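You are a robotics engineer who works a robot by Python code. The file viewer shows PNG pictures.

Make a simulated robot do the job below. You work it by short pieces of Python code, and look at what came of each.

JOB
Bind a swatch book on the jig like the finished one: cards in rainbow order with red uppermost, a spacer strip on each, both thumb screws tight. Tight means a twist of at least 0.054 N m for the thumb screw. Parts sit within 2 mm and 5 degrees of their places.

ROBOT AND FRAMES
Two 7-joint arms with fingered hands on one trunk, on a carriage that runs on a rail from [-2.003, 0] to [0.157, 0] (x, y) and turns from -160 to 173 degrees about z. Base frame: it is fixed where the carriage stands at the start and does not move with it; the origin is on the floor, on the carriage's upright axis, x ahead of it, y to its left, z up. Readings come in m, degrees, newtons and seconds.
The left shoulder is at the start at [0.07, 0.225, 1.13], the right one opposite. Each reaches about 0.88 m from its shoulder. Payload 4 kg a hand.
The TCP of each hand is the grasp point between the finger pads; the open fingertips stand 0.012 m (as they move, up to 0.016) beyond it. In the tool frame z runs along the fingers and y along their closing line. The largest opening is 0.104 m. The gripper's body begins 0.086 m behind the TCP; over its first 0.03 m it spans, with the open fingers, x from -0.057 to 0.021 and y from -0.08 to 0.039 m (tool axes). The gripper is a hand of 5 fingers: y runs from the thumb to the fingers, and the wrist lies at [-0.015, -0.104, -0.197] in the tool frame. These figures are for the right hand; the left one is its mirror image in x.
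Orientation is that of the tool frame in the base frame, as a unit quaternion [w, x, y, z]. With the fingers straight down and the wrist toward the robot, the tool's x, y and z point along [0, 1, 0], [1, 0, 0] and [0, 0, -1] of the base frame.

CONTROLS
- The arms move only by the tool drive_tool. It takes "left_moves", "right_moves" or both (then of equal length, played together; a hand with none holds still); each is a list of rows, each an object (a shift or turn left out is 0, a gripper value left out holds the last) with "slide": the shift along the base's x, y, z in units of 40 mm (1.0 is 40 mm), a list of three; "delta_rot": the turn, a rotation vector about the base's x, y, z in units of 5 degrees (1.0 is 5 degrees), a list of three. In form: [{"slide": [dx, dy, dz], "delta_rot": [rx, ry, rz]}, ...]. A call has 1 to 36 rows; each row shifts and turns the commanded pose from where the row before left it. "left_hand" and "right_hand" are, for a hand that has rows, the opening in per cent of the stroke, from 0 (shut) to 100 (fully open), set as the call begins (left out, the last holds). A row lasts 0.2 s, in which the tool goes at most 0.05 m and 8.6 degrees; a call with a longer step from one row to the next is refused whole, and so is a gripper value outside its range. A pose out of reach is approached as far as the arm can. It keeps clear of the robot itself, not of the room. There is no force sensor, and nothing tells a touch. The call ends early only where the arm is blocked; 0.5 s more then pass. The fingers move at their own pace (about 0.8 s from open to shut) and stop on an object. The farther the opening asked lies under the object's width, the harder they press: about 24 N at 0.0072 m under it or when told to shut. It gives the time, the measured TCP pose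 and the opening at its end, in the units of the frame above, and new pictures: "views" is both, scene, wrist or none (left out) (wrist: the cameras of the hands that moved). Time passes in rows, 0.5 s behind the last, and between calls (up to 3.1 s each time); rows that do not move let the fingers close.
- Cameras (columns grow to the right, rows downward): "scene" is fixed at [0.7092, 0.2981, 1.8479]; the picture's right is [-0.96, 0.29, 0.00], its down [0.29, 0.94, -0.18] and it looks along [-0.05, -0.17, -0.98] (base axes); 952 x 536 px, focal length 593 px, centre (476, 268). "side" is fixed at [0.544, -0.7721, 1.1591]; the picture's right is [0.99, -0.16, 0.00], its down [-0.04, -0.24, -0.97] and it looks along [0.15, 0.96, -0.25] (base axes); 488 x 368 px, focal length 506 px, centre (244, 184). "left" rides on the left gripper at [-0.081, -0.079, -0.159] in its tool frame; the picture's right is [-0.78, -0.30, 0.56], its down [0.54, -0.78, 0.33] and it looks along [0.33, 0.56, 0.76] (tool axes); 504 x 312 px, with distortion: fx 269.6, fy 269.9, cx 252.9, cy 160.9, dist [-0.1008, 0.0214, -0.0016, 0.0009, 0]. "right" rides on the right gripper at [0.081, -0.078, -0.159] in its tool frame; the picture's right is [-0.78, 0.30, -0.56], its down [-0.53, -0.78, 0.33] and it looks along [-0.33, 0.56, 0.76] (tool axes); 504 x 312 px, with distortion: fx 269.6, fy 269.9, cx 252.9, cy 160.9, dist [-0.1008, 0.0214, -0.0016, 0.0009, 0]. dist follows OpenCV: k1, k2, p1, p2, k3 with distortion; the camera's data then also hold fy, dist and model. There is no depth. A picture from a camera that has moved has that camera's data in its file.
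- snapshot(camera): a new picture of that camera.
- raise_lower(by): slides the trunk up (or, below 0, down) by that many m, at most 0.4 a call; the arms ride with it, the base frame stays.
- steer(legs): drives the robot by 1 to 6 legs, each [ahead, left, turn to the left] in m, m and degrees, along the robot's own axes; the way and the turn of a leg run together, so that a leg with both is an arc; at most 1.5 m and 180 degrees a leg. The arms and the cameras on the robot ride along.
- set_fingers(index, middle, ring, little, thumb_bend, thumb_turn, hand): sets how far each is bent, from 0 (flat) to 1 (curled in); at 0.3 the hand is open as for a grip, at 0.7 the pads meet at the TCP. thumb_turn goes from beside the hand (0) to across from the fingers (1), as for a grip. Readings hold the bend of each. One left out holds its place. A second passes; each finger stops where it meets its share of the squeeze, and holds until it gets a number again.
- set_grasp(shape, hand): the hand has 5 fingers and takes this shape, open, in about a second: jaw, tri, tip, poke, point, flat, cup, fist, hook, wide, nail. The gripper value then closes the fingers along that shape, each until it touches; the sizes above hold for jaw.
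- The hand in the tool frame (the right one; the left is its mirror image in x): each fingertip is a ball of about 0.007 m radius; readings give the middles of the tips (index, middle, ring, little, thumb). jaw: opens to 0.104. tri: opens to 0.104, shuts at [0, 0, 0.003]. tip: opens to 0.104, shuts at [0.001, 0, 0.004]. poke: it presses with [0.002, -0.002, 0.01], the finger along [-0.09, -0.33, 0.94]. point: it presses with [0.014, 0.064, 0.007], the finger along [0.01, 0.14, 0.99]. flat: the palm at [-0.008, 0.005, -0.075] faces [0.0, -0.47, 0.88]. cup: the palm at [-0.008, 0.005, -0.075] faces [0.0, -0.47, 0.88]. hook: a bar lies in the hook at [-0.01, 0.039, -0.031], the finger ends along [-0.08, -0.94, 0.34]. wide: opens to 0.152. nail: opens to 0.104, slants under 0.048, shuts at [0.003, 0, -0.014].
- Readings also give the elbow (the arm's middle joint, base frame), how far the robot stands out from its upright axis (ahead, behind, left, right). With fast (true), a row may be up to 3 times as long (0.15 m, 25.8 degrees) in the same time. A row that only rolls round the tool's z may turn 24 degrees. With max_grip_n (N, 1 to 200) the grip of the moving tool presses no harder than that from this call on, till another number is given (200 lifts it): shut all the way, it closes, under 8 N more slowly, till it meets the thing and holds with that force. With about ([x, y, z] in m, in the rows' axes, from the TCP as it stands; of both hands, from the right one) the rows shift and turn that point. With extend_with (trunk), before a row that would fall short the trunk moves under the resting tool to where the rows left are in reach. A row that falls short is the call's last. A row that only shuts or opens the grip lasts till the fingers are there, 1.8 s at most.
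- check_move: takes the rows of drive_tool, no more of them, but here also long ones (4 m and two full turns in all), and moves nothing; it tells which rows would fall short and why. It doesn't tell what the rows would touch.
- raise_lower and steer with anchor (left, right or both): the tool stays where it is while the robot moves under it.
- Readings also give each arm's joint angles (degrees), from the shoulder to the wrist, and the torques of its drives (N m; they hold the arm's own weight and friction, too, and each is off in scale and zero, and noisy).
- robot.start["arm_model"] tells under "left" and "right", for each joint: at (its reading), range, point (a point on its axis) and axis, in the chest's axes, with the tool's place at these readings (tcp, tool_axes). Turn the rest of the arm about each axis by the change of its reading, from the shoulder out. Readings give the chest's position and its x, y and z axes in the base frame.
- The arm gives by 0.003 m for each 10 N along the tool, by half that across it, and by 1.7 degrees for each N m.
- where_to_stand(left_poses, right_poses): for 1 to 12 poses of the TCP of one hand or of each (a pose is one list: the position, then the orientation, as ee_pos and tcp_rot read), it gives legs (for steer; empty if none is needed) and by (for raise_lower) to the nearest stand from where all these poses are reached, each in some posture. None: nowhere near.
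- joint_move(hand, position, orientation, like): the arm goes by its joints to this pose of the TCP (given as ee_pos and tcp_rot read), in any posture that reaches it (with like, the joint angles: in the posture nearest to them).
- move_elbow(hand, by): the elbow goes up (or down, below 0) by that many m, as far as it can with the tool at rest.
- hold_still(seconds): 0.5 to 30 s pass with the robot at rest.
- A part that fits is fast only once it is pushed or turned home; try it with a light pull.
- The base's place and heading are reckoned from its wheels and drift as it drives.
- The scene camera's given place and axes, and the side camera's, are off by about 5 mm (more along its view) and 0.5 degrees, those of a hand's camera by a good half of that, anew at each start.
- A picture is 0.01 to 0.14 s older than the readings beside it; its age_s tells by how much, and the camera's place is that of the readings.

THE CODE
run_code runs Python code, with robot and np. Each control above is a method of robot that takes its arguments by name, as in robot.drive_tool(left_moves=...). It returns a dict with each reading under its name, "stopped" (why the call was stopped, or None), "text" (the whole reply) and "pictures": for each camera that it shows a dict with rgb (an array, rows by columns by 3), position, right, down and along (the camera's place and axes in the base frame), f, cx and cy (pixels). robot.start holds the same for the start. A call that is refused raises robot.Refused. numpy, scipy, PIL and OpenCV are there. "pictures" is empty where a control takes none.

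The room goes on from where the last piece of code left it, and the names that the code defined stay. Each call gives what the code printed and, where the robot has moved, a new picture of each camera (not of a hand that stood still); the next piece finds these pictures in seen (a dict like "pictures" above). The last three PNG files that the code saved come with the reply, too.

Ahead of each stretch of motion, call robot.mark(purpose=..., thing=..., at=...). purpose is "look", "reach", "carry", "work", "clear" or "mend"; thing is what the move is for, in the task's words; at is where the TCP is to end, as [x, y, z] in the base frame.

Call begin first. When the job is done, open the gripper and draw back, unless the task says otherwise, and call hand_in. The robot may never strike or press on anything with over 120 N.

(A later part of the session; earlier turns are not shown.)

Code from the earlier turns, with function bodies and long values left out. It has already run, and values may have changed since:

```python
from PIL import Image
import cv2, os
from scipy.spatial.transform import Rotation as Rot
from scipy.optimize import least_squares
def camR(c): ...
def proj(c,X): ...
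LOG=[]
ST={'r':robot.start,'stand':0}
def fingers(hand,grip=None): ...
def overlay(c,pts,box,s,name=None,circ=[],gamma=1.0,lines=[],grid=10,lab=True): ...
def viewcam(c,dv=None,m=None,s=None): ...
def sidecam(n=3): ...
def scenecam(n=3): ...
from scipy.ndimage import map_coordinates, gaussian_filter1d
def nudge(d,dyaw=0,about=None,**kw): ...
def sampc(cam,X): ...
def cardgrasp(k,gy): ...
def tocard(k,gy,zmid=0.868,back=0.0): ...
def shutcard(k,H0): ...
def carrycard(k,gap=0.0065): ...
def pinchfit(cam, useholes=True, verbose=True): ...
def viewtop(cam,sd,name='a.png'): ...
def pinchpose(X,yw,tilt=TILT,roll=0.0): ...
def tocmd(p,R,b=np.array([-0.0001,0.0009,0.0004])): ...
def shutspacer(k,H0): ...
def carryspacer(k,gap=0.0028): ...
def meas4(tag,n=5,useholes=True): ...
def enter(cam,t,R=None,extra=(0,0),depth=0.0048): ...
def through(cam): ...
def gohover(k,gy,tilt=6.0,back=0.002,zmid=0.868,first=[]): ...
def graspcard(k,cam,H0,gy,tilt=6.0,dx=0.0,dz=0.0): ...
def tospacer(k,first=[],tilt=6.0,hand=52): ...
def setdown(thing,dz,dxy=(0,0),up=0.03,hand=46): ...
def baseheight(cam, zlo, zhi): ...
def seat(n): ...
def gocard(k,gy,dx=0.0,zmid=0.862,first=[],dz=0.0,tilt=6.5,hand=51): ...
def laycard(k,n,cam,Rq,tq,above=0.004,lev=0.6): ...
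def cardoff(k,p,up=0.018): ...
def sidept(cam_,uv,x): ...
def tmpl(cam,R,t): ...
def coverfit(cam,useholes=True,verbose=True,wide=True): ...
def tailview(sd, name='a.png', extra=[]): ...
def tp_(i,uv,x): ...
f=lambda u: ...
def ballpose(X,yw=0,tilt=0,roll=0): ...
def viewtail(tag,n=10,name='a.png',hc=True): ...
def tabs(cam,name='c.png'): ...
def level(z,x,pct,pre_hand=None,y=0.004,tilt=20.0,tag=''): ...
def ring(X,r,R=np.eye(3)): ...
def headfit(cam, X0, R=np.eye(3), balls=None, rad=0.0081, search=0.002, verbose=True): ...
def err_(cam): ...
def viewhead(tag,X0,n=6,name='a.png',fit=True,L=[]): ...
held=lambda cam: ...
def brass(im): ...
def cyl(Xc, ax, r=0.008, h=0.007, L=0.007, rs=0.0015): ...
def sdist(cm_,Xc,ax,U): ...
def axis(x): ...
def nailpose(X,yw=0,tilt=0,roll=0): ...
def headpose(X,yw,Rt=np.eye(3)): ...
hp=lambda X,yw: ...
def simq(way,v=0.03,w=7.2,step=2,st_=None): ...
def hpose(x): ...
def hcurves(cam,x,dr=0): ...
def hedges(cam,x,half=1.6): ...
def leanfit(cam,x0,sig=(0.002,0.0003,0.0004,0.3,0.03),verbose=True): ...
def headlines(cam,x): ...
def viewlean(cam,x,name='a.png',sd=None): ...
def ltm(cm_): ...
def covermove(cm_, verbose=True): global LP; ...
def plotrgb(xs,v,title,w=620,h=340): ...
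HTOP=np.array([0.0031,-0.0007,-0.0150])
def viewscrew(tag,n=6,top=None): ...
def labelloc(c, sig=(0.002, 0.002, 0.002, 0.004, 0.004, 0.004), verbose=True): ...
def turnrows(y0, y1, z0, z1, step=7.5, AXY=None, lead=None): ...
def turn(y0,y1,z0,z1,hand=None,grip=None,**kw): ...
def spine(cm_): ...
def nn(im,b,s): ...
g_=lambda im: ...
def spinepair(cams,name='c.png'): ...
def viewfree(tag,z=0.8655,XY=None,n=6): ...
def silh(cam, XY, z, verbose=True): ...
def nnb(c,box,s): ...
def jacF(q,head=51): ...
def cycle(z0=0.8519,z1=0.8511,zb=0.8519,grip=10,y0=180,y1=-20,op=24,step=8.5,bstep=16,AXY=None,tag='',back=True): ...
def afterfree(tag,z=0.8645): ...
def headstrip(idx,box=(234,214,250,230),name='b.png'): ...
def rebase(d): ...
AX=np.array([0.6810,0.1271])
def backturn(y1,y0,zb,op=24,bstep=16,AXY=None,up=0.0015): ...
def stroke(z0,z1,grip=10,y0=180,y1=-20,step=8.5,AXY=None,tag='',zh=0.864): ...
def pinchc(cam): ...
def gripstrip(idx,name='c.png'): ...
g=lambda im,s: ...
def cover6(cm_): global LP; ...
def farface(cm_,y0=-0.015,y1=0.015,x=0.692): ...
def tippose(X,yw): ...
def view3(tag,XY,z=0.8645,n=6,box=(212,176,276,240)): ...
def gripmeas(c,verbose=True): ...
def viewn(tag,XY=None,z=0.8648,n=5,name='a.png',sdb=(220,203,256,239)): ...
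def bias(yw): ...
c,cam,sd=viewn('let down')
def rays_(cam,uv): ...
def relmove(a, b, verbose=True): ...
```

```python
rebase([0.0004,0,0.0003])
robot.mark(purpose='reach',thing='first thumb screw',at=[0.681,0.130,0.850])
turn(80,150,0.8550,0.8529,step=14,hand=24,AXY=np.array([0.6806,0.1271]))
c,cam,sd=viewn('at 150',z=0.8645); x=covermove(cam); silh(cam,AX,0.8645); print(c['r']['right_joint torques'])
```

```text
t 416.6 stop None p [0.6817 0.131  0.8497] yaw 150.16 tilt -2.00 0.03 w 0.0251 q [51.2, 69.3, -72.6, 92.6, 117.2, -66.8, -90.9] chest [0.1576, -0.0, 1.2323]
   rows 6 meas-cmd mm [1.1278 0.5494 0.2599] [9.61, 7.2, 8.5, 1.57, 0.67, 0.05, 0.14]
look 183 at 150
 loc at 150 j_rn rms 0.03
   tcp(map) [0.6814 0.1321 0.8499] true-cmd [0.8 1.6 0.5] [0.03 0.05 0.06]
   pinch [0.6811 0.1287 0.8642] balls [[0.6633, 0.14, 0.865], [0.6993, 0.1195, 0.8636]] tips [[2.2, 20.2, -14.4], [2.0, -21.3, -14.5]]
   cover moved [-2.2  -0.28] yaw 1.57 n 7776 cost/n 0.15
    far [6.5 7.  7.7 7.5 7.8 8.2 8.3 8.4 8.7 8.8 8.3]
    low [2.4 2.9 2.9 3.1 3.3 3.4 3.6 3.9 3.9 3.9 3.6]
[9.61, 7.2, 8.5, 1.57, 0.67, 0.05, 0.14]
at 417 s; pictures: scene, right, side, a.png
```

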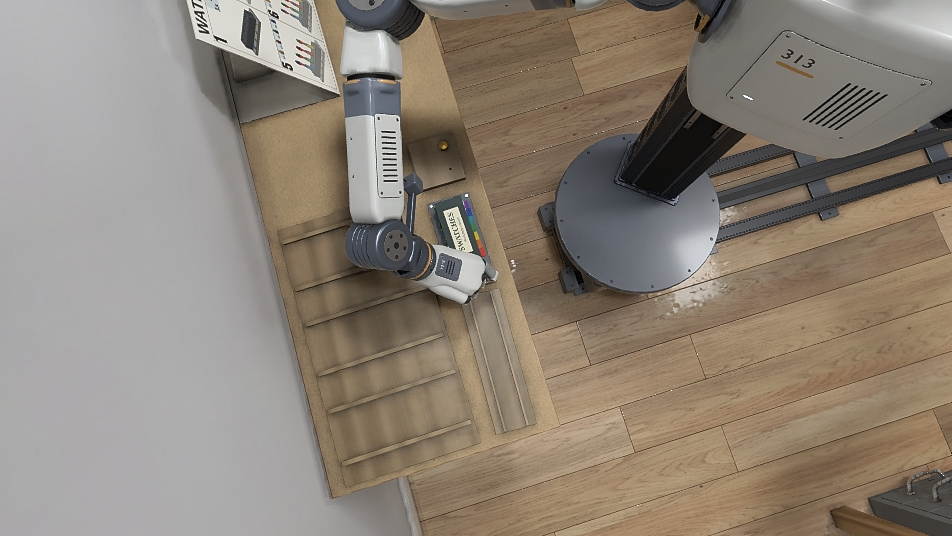

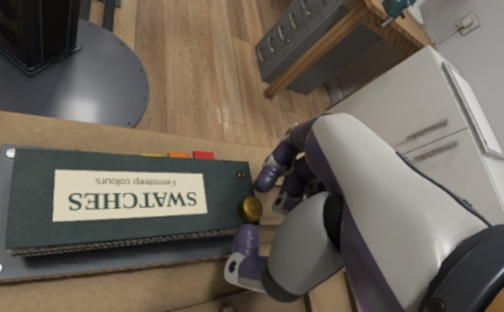

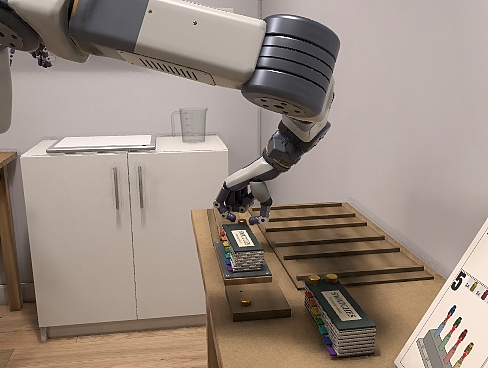

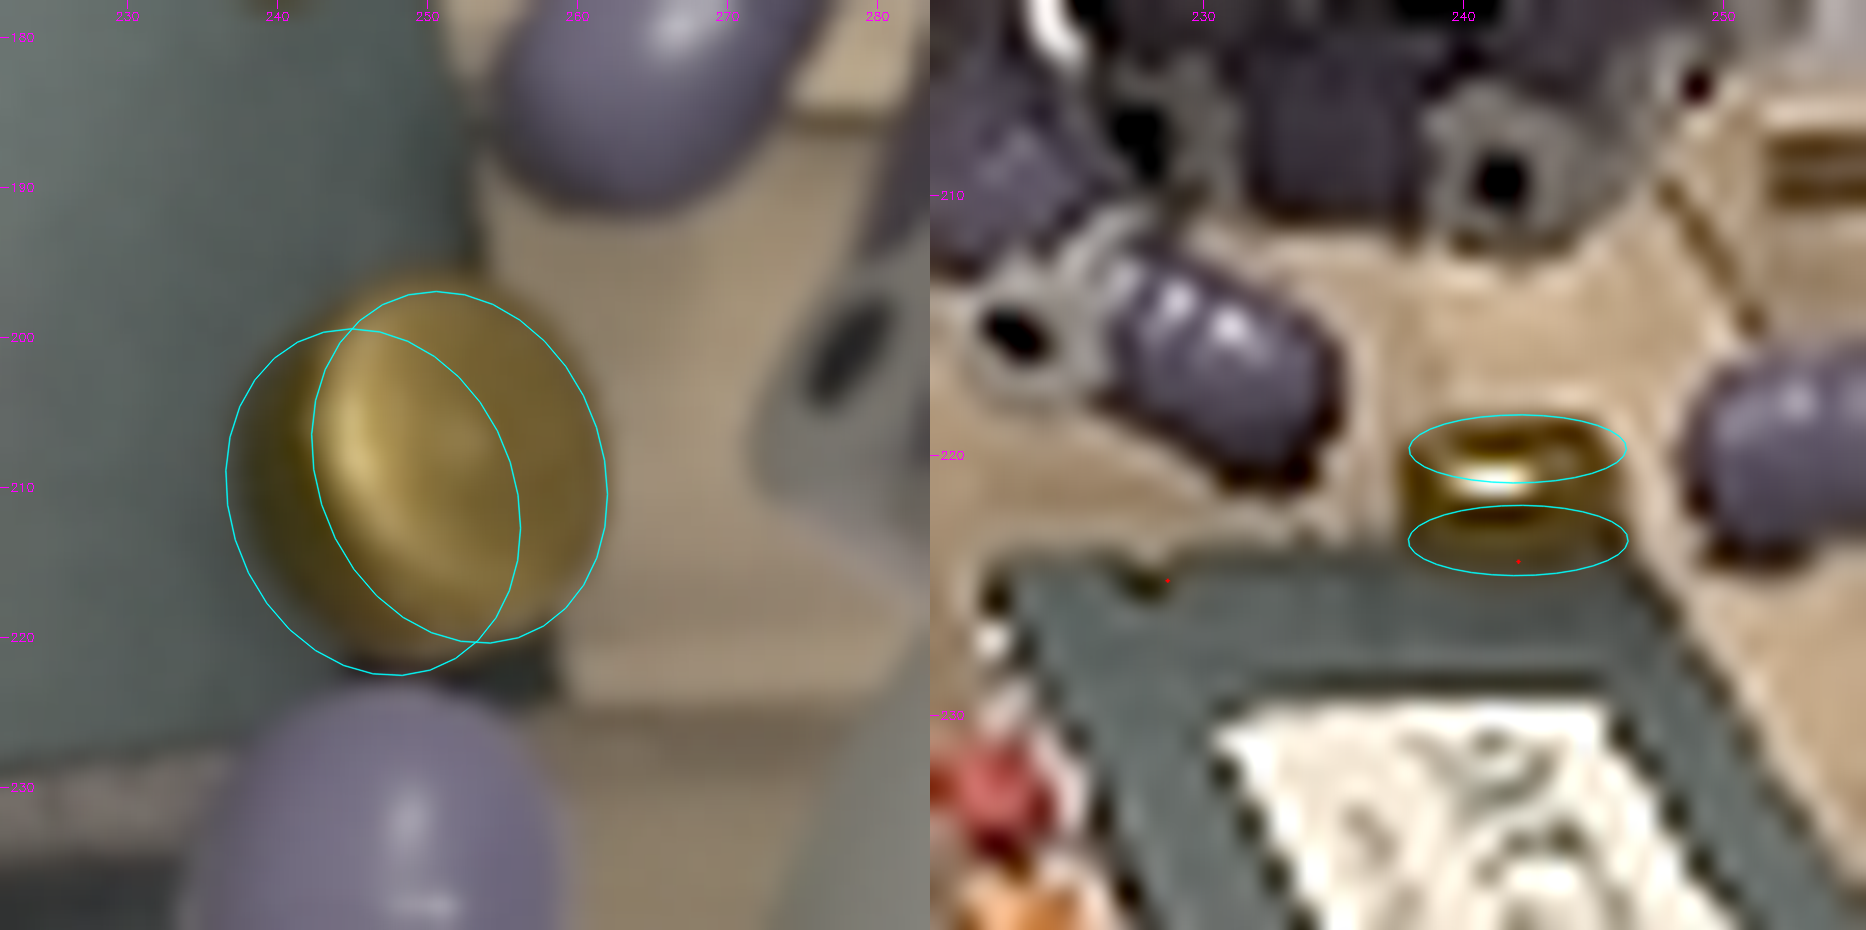

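```python
nudge([-0.0011,-0.0019,-0.0005])
robot.mark(purpose='work',thing='first thumb screw',at=[0.681,0.130,0.849])
fingers(0,18)
c0,cam0,sd0=viewn('grip 10',z=0.8645); gripmeas(c0); x=covermove(cam0); print(c0['r']['right_joint torques'])
```

```text
t 417.1 stop None p [0.6815 0.1301 0.8496] yaw 149.74 tilt -2.00 0.04 w 0.0251 q [50.9, 69.6, -72.7, 93.1, 117.1, -66.3, -90.7] chest [0.1576, -0.0001, 1.2323]
   rows 1 meas-cmd mm [2.0278 1.5494 0.6599]
t 418.6 stop None p [0.6819 0.1266 0.849 ] yaw 149.90 tilt -1.91 0.09 w 0.0054 q [50.9, 69.7, -72.7, 93.0, 117.1, -66.4, -90.7] chest [0.1577, -0.0005, 1.2323]
   tips [[0.0085, 0.0022, -0.0183], [-0.0087, -0.0046, -0.053], [-0.0256, -0.0068, -0.0599], [-0.0353, -0.0064, -0.067], [0.0027, -0.0076, -0.0185]] [0.78, 0.97, 0.98, 1.0, 0.5, 1.0]
look 184 grip 10
 loc grip 10 j_rn rms 0.04
   tcp(map) [0.68   0.1285 0.849 ] true-cmd [ 0.5 -0.   0.1] [-0.11  0.02 -0.17]
   pinch [0.6797 0.1252 0.8633] balls [[0.6744, 0.122, 0.8674], [0.6858, 0.1221, 0.8672]] tips [[8.5, 2.2, -18.3], [2.7, -7.6, -18.5]]
   index 255.67 thumb 255.16 head 268.75 (w 5.4)  twist -0.51  ecc 13.33
   cover moved [-1.77  8.09] yaw 1.05 n 7776 cost/n 0.76
[9.08, 5.28, 8.83, 1.77, 1.49, 0.09, 0.07]
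at 419 s; pictures: scene, right, side, a.png
```

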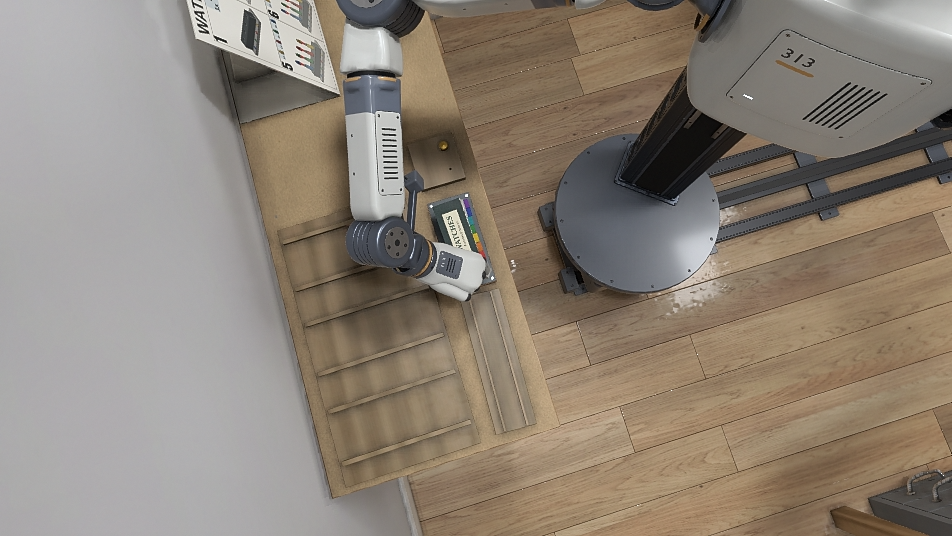

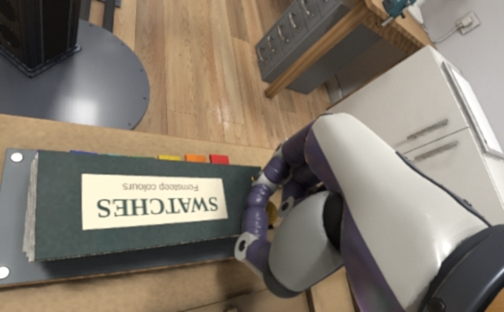

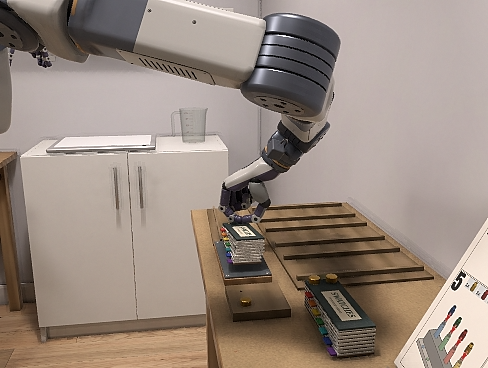

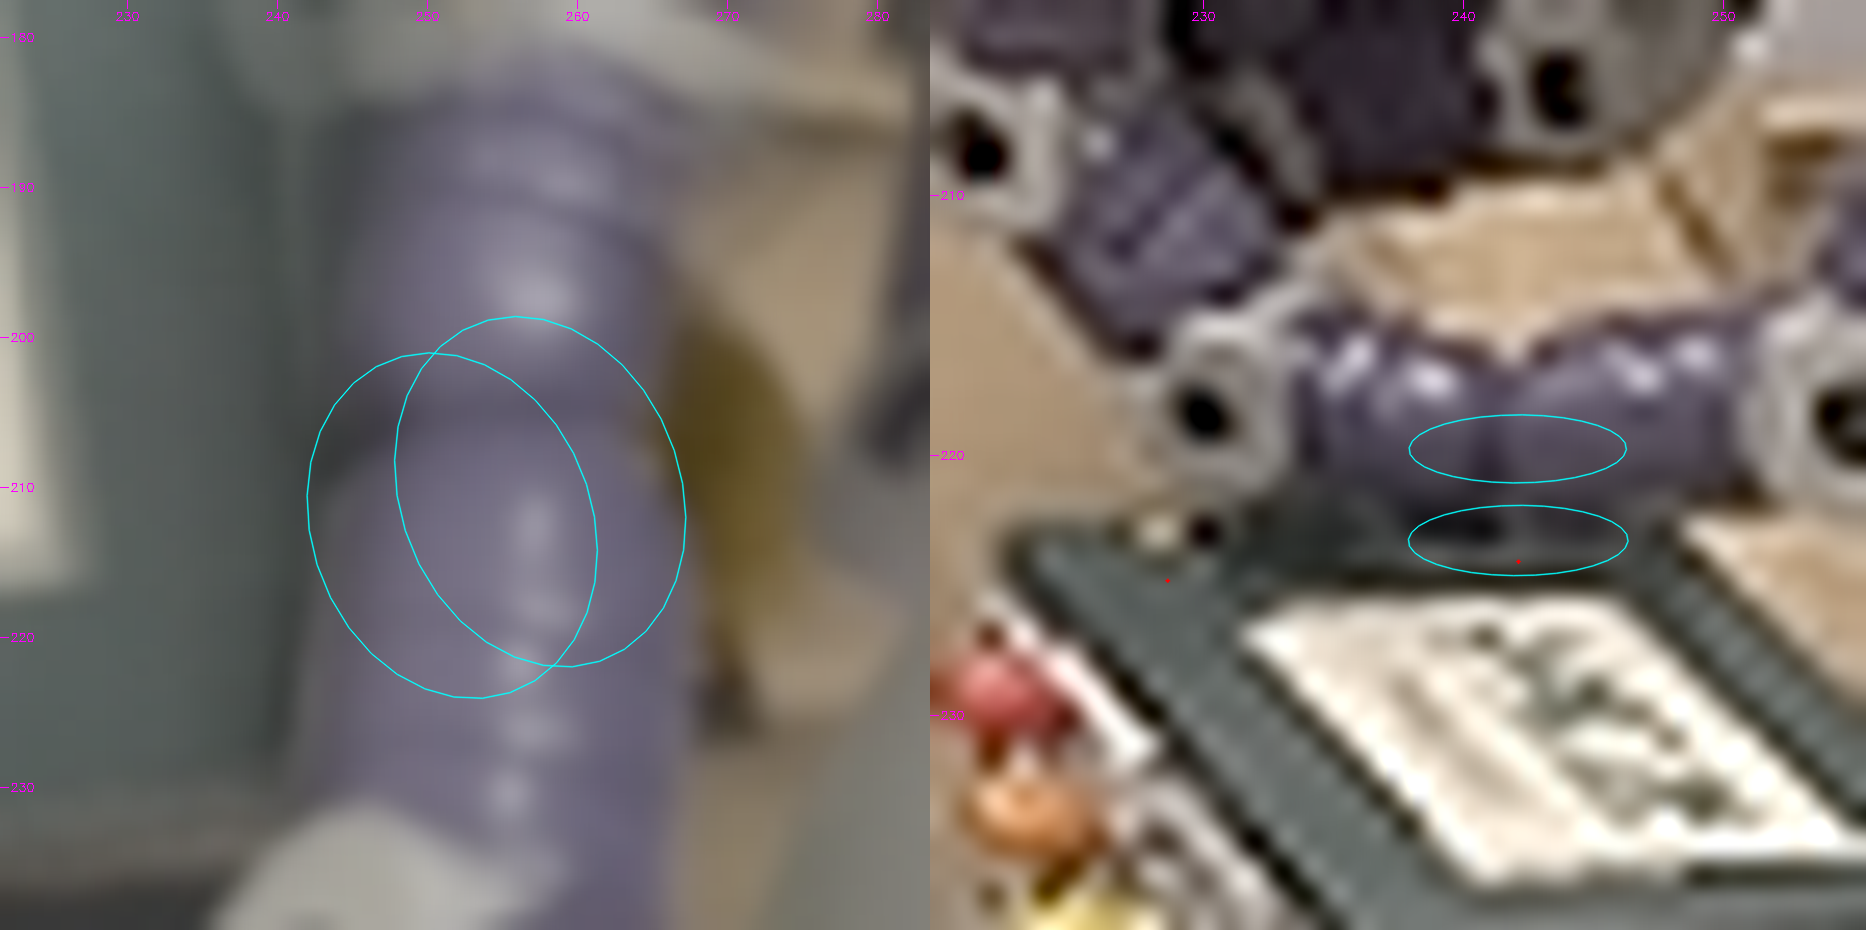

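```python
S184=sidecam(6)
robot.mark(purpose='mend',thing='swatch book (let it down flat)',at=[0.680,0.129,0.852])
nudge([0.0005,0.0012,0.003],hand=28,nmin=2)
c,cam,sd=viewn('let down 2',z=0.8645); x=covermove(cam); cover6(cam)
Image.fromarray(np.hstack([overlay(s_,{},(204,204,276,284),8,None,gamma=0.7) for s_ in (LOG[183]['sd'],S184,sd)])).save('b.png')
Image.fromarray(np.hstack([g(LOG[183]['rgb'][120:300,0:290],3.2),g(c['rgb'][120:300,0:290],3.2)])).save('c.png')
```

```text
t 420.1 stop None p [0.6803 0.1307 0.8514] yaw 149.74 tilt -1.90 0.10 w 0.0315 q [51.2, 69.7, -72.5, 93.3, 117.1, -66.6, -90.3] chest [0.1576, -0.0, 1.2323]
   rows 2 meas-cmd mm [ 0.3278  0.9494 -0.5401]
look 185 let down 2
 loc let down 2 j_rn rms 0.03
   tcp(map) [0.6802 0.1312 0.8523] true-cmd [0.2 1.5 0.4] [-0.04  0.03 -0.21]
   pinch [0.6799 0.1278 0.8666] balls [[0.6588, 0.1412, 0.8667], [0.6985, 0.1185, 0.8664]] tips [[2.2, 24.0, -13.6], [1.8, -21.7, -14.9]]
   cover moved [-0.41 -0.48] yaw 0.21 n 7776 cost/n 0.18
   cover [-0.14 -0.63  0.98] [ 0.33 -0.71  0.1 ] cost 0.127
at 420 s; pictures: scene, right, side, a.png, b.png, c.png
```

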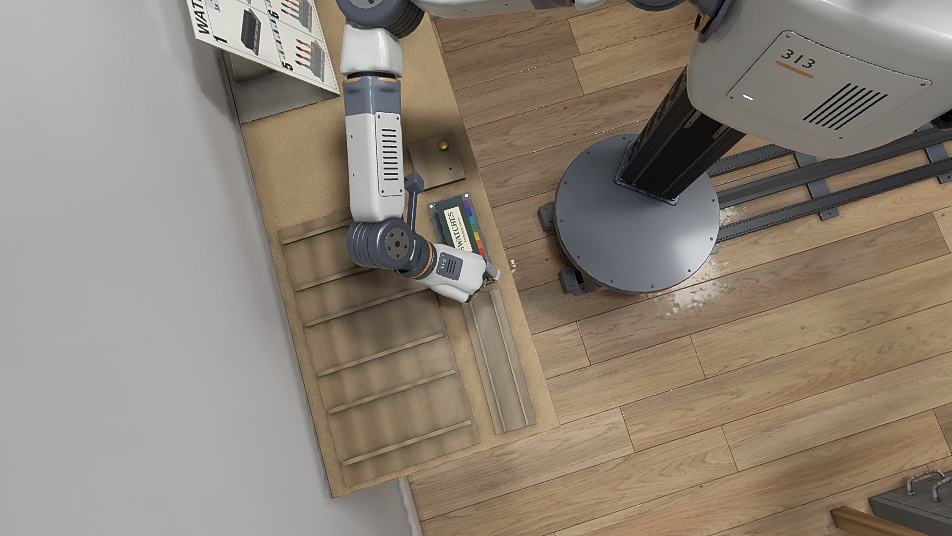

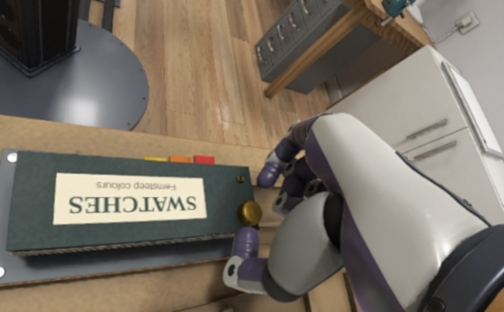

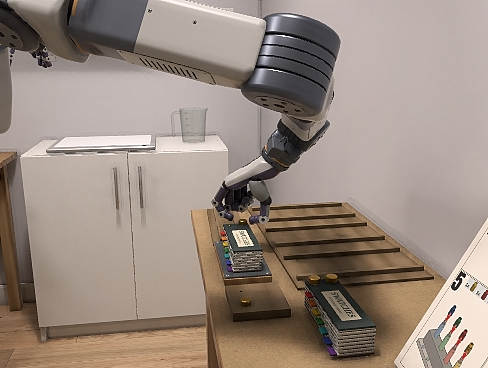

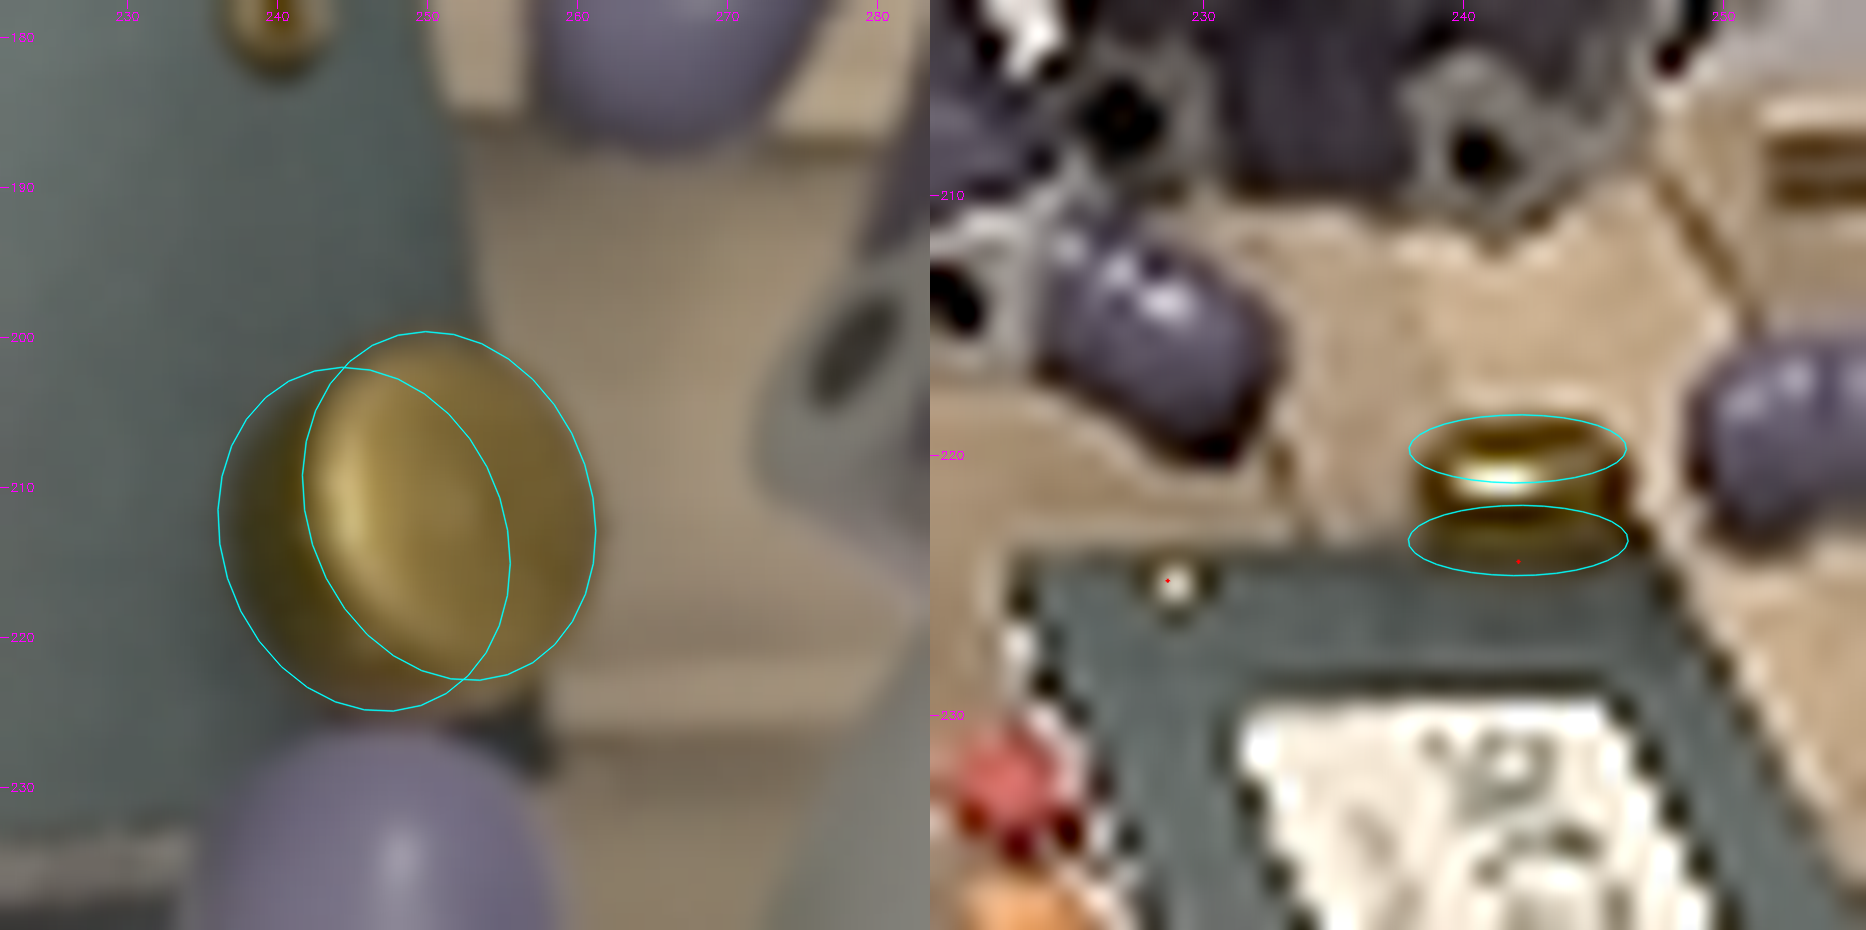

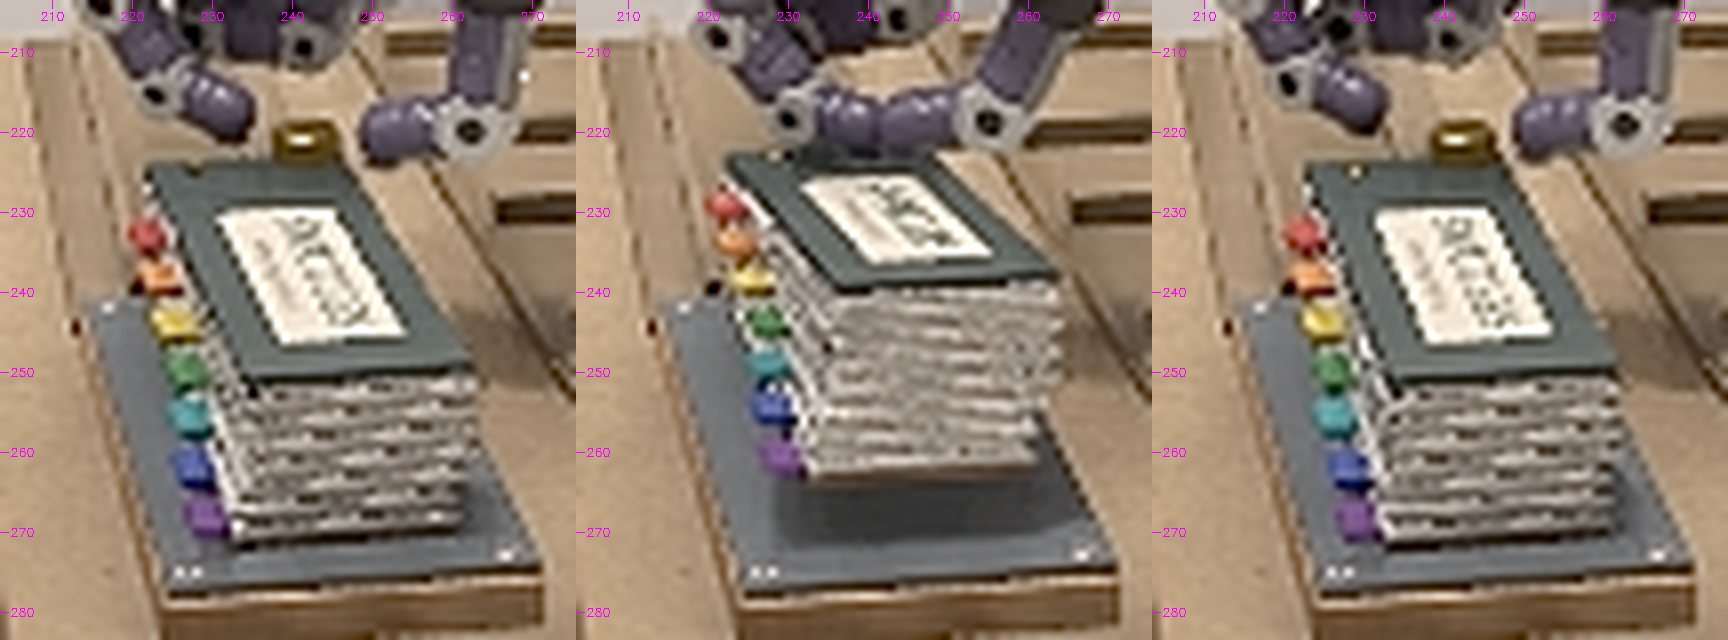

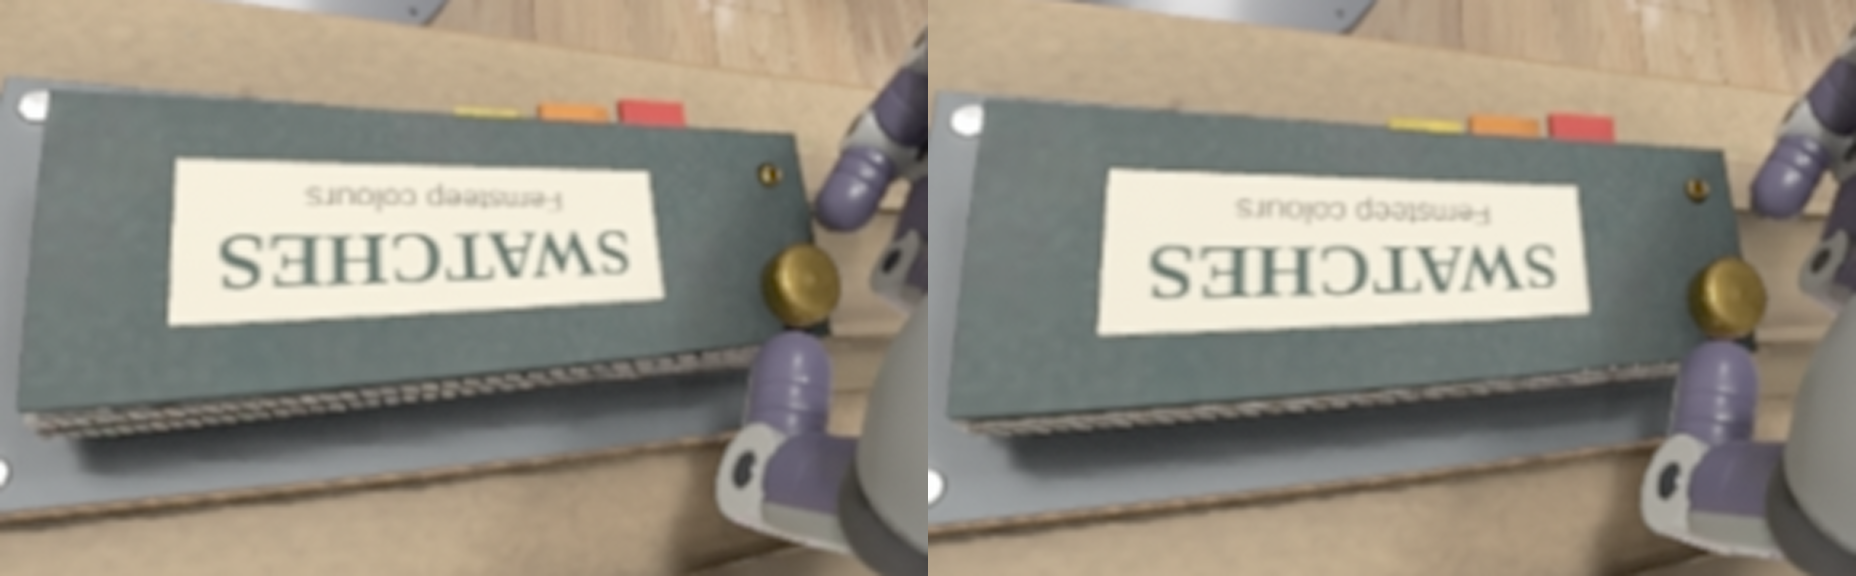

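```python
for i,l in enumerate(LOG):
    r_=l['r']; w=r_['right_width']; T=np.array(r_['right_fingertips'])*1000
    if w<0.052 and (i<62 or 131<i<147): print(i,l['tag'].ljust(20),r_['right_shape'],'w %.4f'%w,'sep %.1f'%np.linalg.norm(T[0]-T[4]),np.round(T[[0,4]],1).tolist(),r_['right_bend'][0],r_['right_bend'][4])
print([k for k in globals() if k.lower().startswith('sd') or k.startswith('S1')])
Image.fromarray(np.vstack([np.hstack([nnb(LOG[i]['sd'],(218,208,268,228),18) for i in pair]) for pair in ((179,180),(162,164),(165,169))])).save('a.png')
```

```text
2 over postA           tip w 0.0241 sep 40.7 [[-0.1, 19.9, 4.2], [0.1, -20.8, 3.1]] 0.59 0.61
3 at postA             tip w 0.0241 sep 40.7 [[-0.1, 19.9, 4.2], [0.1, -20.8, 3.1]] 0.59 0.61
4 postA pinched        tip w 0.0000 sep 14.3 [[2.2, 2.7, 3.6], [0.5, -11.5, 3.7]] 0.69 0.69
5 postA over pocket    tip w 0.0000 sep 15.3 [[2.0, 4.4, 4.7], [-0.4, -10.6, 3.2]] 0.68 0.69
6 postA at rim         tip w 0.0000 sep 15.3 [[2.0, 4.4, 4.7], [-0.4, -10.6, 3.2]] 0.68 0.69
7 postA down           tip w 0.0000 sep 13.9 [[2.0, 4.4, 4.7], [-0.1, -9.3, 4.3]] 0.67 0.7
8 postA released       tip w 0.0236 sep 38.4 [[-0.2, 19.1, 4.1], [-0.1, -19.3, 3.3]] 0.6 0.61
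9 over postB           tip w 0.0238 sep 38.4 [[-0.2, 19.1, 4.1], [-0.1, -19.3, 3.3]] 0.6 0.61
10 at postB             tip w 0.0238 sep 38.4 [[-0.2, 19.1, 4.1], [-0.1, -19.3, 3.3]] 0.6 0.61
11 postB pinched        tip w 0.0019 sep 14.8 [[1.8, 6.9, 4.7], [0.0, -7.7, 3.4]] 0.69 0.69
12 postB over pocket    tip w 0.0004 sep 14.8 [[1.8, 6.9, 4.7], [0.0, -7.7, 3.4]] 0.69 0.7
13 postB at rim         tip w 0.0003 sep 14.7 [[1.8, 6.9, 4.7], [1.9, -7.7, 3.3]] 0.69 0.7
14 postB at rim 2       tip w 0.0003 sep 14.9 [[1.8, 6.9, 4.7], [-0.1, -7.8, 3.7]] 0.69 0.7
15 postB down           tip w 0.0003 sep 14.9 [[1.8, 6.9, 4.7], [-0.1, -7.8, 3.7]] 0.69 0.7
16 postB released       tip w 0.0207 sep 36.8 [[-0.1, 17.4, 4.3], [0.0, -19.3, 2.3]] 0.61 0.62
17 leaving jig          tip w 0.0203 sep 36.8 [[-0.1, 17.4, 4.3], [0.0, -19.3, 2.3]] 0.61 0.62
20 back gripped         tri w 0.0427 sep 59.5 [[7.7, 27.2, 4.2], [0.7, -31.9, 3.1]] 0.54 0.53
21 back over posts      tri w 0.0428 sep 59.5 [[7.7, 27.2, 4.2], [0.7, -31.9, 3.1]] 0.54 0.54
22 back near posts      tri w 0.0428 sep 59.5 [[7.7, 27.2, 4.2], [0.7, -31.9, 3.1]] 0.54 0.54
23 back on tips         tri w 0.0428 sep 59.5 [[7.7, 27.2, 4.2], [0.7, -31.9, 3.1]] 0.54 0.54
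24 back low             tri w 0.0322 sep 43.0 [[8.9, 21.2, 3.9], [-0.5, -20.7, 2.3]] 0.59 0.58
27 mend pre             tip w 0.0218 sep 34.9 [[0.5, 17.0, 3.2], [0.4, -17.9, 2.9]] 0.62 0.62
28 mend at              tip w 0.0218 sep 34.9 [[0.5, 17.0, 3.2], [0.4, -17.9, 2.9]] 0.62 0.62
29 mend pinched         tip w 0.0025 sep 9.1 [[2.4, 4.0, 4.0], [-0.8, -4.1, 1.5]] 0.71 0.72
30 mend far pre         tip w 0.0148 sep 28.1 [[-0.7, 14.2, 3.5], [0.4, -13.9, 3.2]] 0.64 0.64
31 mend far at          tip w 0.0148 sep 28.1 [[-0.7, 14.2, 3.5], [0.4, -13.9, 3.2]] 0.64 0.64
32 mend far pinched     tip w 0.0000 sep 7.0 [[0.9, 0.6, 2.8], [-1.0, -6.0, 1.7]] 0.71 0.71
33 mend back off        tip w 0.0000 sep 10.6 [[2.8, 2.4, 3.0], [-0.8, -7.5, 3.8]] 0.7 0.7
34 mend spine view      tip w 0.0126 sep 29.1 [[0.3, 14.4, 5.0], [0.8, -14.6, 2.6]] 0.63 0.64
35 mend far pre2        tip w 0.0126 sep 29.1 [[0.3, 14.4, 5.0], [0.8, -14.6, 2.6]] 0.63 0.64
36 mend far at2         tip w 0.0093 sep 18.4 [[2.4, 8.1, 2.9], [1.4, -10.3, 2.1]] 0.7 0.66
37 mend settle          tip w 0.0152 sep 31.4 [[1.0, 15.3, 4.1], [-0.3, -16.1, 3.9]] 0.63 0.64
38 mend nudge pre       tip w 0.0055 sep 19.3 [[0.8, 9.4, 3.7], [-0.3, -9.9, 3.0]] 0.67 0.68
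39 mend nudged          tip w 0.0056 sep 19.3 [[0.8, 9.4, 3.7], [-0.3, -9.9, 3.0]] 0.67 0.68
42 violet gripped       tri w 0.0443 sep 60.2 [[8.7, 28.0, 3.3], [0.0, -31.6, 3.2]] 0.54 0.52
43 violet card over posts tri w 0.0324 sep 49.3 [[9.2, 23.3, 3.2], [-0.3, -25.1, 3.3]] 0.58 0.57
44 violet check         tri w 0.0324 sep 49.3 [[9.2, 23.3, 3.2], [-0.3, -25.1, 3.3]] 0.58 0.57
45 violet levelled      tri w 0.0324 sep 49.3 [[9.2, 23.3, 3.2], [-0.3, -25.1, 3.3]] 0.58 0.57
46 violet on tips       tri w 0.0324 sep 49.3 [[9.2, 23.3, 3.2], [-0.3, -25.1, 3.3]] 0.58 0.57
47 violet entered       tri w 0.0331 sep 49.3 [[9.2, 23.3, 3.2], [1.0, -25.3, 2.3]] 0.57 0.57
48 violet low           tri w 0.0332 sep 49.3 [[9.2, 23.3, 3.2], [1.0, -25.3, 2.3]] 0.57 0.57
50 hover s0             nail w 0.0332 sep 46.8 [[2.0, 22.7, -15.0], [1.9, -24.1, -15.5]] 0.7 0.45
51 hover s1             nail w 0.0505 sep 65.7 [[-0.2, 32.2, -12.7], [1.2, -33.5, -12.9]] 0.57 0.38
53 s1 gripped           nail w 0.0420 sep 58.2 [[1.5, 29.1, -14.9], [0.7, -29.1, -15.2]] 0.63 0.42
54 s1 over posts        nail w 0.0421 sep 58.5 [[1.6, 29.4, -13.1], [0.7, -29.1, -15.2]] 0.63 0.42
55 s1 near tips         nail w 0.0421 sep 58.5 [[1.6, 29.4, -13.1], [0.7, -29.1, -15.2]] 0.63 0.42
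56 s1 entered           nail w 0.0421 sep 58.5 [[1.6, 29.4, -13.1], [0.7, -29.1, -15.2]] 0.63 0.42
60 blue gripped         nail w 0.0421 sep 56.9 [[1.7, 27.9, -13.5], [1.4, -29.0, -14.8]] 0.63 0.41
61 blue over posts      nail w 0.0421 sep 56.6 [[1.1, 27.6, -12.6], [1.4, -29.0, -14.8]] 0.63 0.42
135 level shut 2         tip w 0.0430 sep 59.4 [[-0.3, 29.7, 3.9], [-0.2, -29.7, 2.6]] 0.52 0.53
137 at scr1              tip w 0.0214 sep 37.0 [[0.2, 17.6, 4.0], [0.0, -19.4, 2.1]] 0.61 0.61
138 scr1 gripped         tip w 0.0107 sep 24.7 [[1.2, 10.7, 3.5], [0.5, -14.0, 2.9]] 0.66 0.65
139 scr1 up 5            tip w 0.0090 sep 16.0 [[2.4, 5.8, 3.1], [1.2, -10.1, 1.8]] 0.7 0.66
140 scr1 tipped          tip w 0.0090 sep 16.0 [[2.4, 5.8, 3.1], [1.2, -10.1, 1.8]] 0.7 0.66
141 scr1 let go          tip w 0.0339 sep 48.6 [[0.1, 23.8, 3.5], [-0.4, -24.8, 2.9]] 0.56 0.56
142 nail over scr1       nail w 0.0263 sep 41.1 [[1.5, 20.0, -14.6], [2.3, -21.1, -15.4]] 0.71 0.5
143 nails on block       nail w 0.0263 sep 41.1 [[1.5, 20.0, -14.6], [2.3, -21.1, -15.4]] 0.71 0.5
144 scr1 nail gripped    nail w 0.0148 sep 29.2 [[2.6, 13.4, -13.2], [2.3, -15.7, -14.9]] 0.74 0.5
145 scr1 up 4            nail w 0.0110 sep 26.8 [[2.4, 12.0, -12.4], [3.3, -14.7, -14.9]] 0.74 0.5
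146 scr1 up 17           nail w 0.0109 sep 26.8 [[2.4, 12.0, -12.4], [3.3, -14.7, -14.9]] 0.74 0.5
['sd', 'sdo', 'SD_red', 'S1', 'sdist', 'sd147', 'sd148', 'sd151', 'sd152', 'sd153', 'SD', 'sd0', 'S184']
at 420 s; pictures: a.png
```

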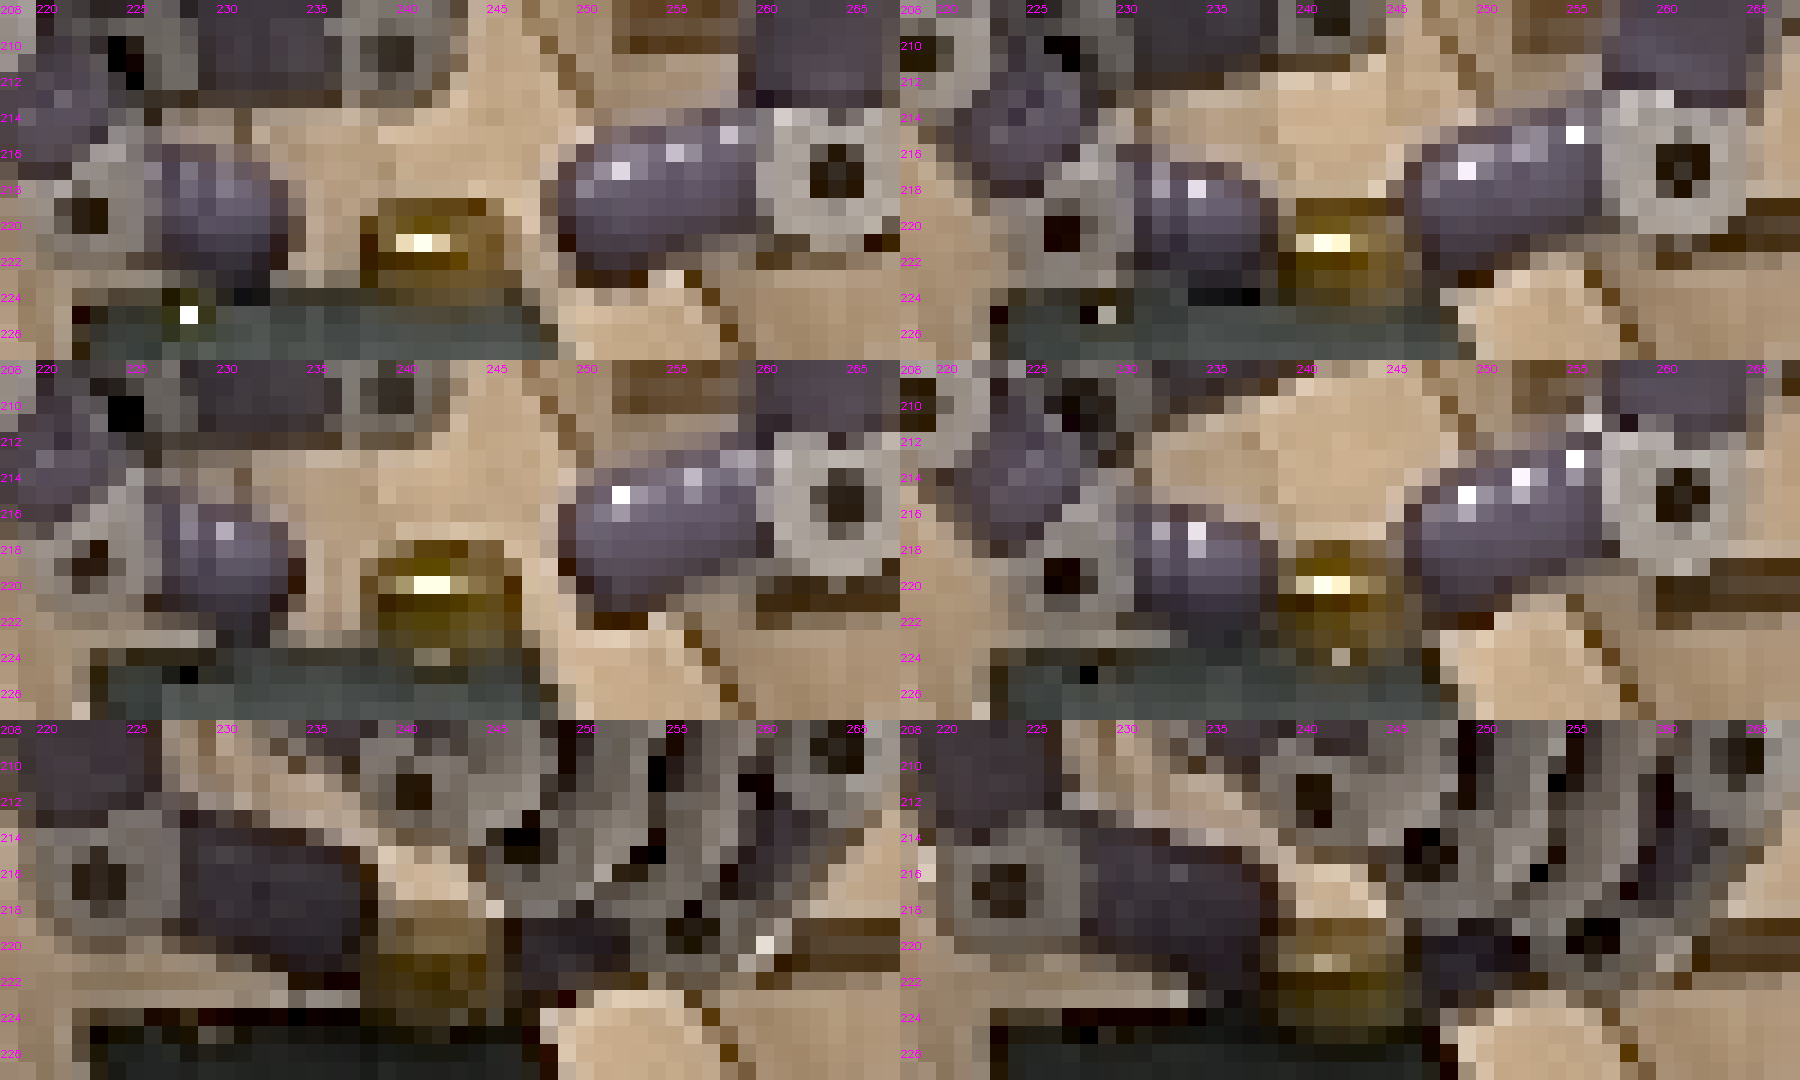

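```python
def headxy(cam,ztop,XY0=None,verbose=True,balls=None,arc=(-70,70)):
    # the lower rim of the head against the dark cover
    XY=np.array(AX if XY0 is None else XY0,float); zb=ztop-0.0074; sampc(cam,np.zeros((1,3)))
    for it in range(3):
        d=XY-cam['position'][:2]; a=np.arctan2(d[1],d[0])+np.pi+np.radians(np.arange(arc[0],arc[1]+1,7)); D=np.c_[np.cos(a),np.sin(a),0*a]; s=np.arange(0.0055,0.0112,0.00005)
        P=np.array([XY[0],XY[1],zb])+D[:,None,:]*s[None,:,None]; v=sampc(cam,P); f=(v[...,0]-v[...,2])
        gq=-gaussian_filter1d(f,5,axis=1,order=1,mode='nearest')*np.exp(-((s-0.0081)/0.003)**2); w=np.clip(gq-0.7*gq.max(1,keepdims=True),0,None); rr=(w*s).sum(1)/np.maximum(w.sum(1),1e-12)
        out=v[:,-12:].mean(1); ok=(gq.max(1)>0.3*np.median(gq.max(1)))&(out[:,2]-out[:,1]<3)&(out[:,0]-out[:,2]<8)
        Q=D[ok,:2]*rr[ok,None]; so=least_squares(lambda x:(np.linalg.norm(Q-x,axis=1)-0.0081)/0.00015,[0,0],loss='soft_l1',x_scale=1e-3); XY=XY+so.x
    t=cam['tR'].T@(np.array([XY[0],XY[1],ztop-0.001])-cam['tp'])
    if verbose: print('   head',np.round(XY,5),'n',ok.sum(),'in tool',np.round(1000*t,2),'e %.2f'%(1000*(t[0]-0.003)))
    return XY,t
for i,zt in ((147,0.8771),(148,0.8698),(149,0.8665),(151,0.8662),(158,0.8662),(159,0.866),(163,0.8657),(165,0.8654),(167,0.8651),(169,0.8648),(170,0.8648),(171,0.8645),(172,0.8645),(174,0.8645),(175,0.8645),(176,0.8645),(178,0.8645),(179,0.8645),(180,0.8645),(182,0.8645),(183,0.8645),(185,0.8645)):
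    k=viewcam(LOG[i]); print(i,LOG[i]['tag'].ljust(15),end=''); headxy(k,zt,XY0=(k['tp']+k['tR']@HTOP)[:2] if i<149 else None)
```

```text
147 scr1 near post    head [0.6841 0.1363] n 12 in tool [  2.79  -2.24 -14.01] e -0.21
148 scr1 over post    head [0.6826 0.1265] n 15 in tool [  2.79  -2.88 -14.67] e -0.21
149 scr1 entered      head [0.6816 0.1277] n 14 in tool [  2.75  -1.99 -13.98] e -0.25
151 scr1 yaw -20      head [0.6803 0.1272] n 14 in tool [  4.07  -1.82 -14.16] e 1.07
158 regrip 2          head [0.6814 0.1275] n 13 in tool [  3.08  -2.38 -14.46] e 0.08
159 stroke 2 end      head [0.6807 0.128 ] n 14 in tool [  4.49  -1.53 -14.03] e 1.49
163 grip 4            head [0.6816 0.1275] n 12 in tool [  2.25  -1.97 -13.16] e -0.75
165 stroke 4 end      head [0.68   0.1281] n 13 in tool [  4.07  -2.18 -14.36] e 1.07
167 stroke end 5      head [0.6801 0.1262] n 13 in tool [  3.43  -1.78 -13.26] e 0.43
169 stroke end 6      head [0.6806 0.1262] n 14 in tool [  2.88  -1.22 -13.59] e -0.12
170 free 180 f        head [0.683  0.1286] n 15 in tool [  1.79  -3.37 -12.67] e -1.21
171 stroke end 7      head [0.6808 0.1295] n 13 in tool [  5.6   -1.65 -13.71] e 2.60
172 free 180 g        head [0.6814 0.128 ] n 14 in tool [  2.08  -1.41 -13.21] e -0.92
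174 free 180 h        head [0.6819 0.127 ] n 15 in tool [  2.98  -1.87 -12.39] e -0.02
175 tri above         head [0.6818 0.1287] n 18 in tool [-1.49 -0.4  22.41] e -4.49
176 tri at            head [0.6835 0.1292] n 11 in tool [-2.74 -0.83  3.85] e -5.74
178 nail above        head [0.681  0.1294] n 21 in tool [-0.4  -0.66 20.89] e -3.40
179 at 9              head [0.6807 0.1281] n 15 in tool [  2.99  -1.21 -14.84] e -0.01
180 grip 9            head [0.6807 0.1276] n 13 in tool [  3.28  -1.19 -14.69] e 0.28
182 let down          head [0.6826 0.1259] n 17 in tool [  2.35  -2.24 -10.96] e -0.65
183 at 150            head [0.6803 0.128 ] n 16 in tool [  4.05  -0.57 -13.62] e 1.05
185 let down 2        head [0.6815 0.1278] n 16 in tool [  2.32  -2.48 -11.29] e -0.68
at 420 s; pictures: none, as the robot has not moved
```

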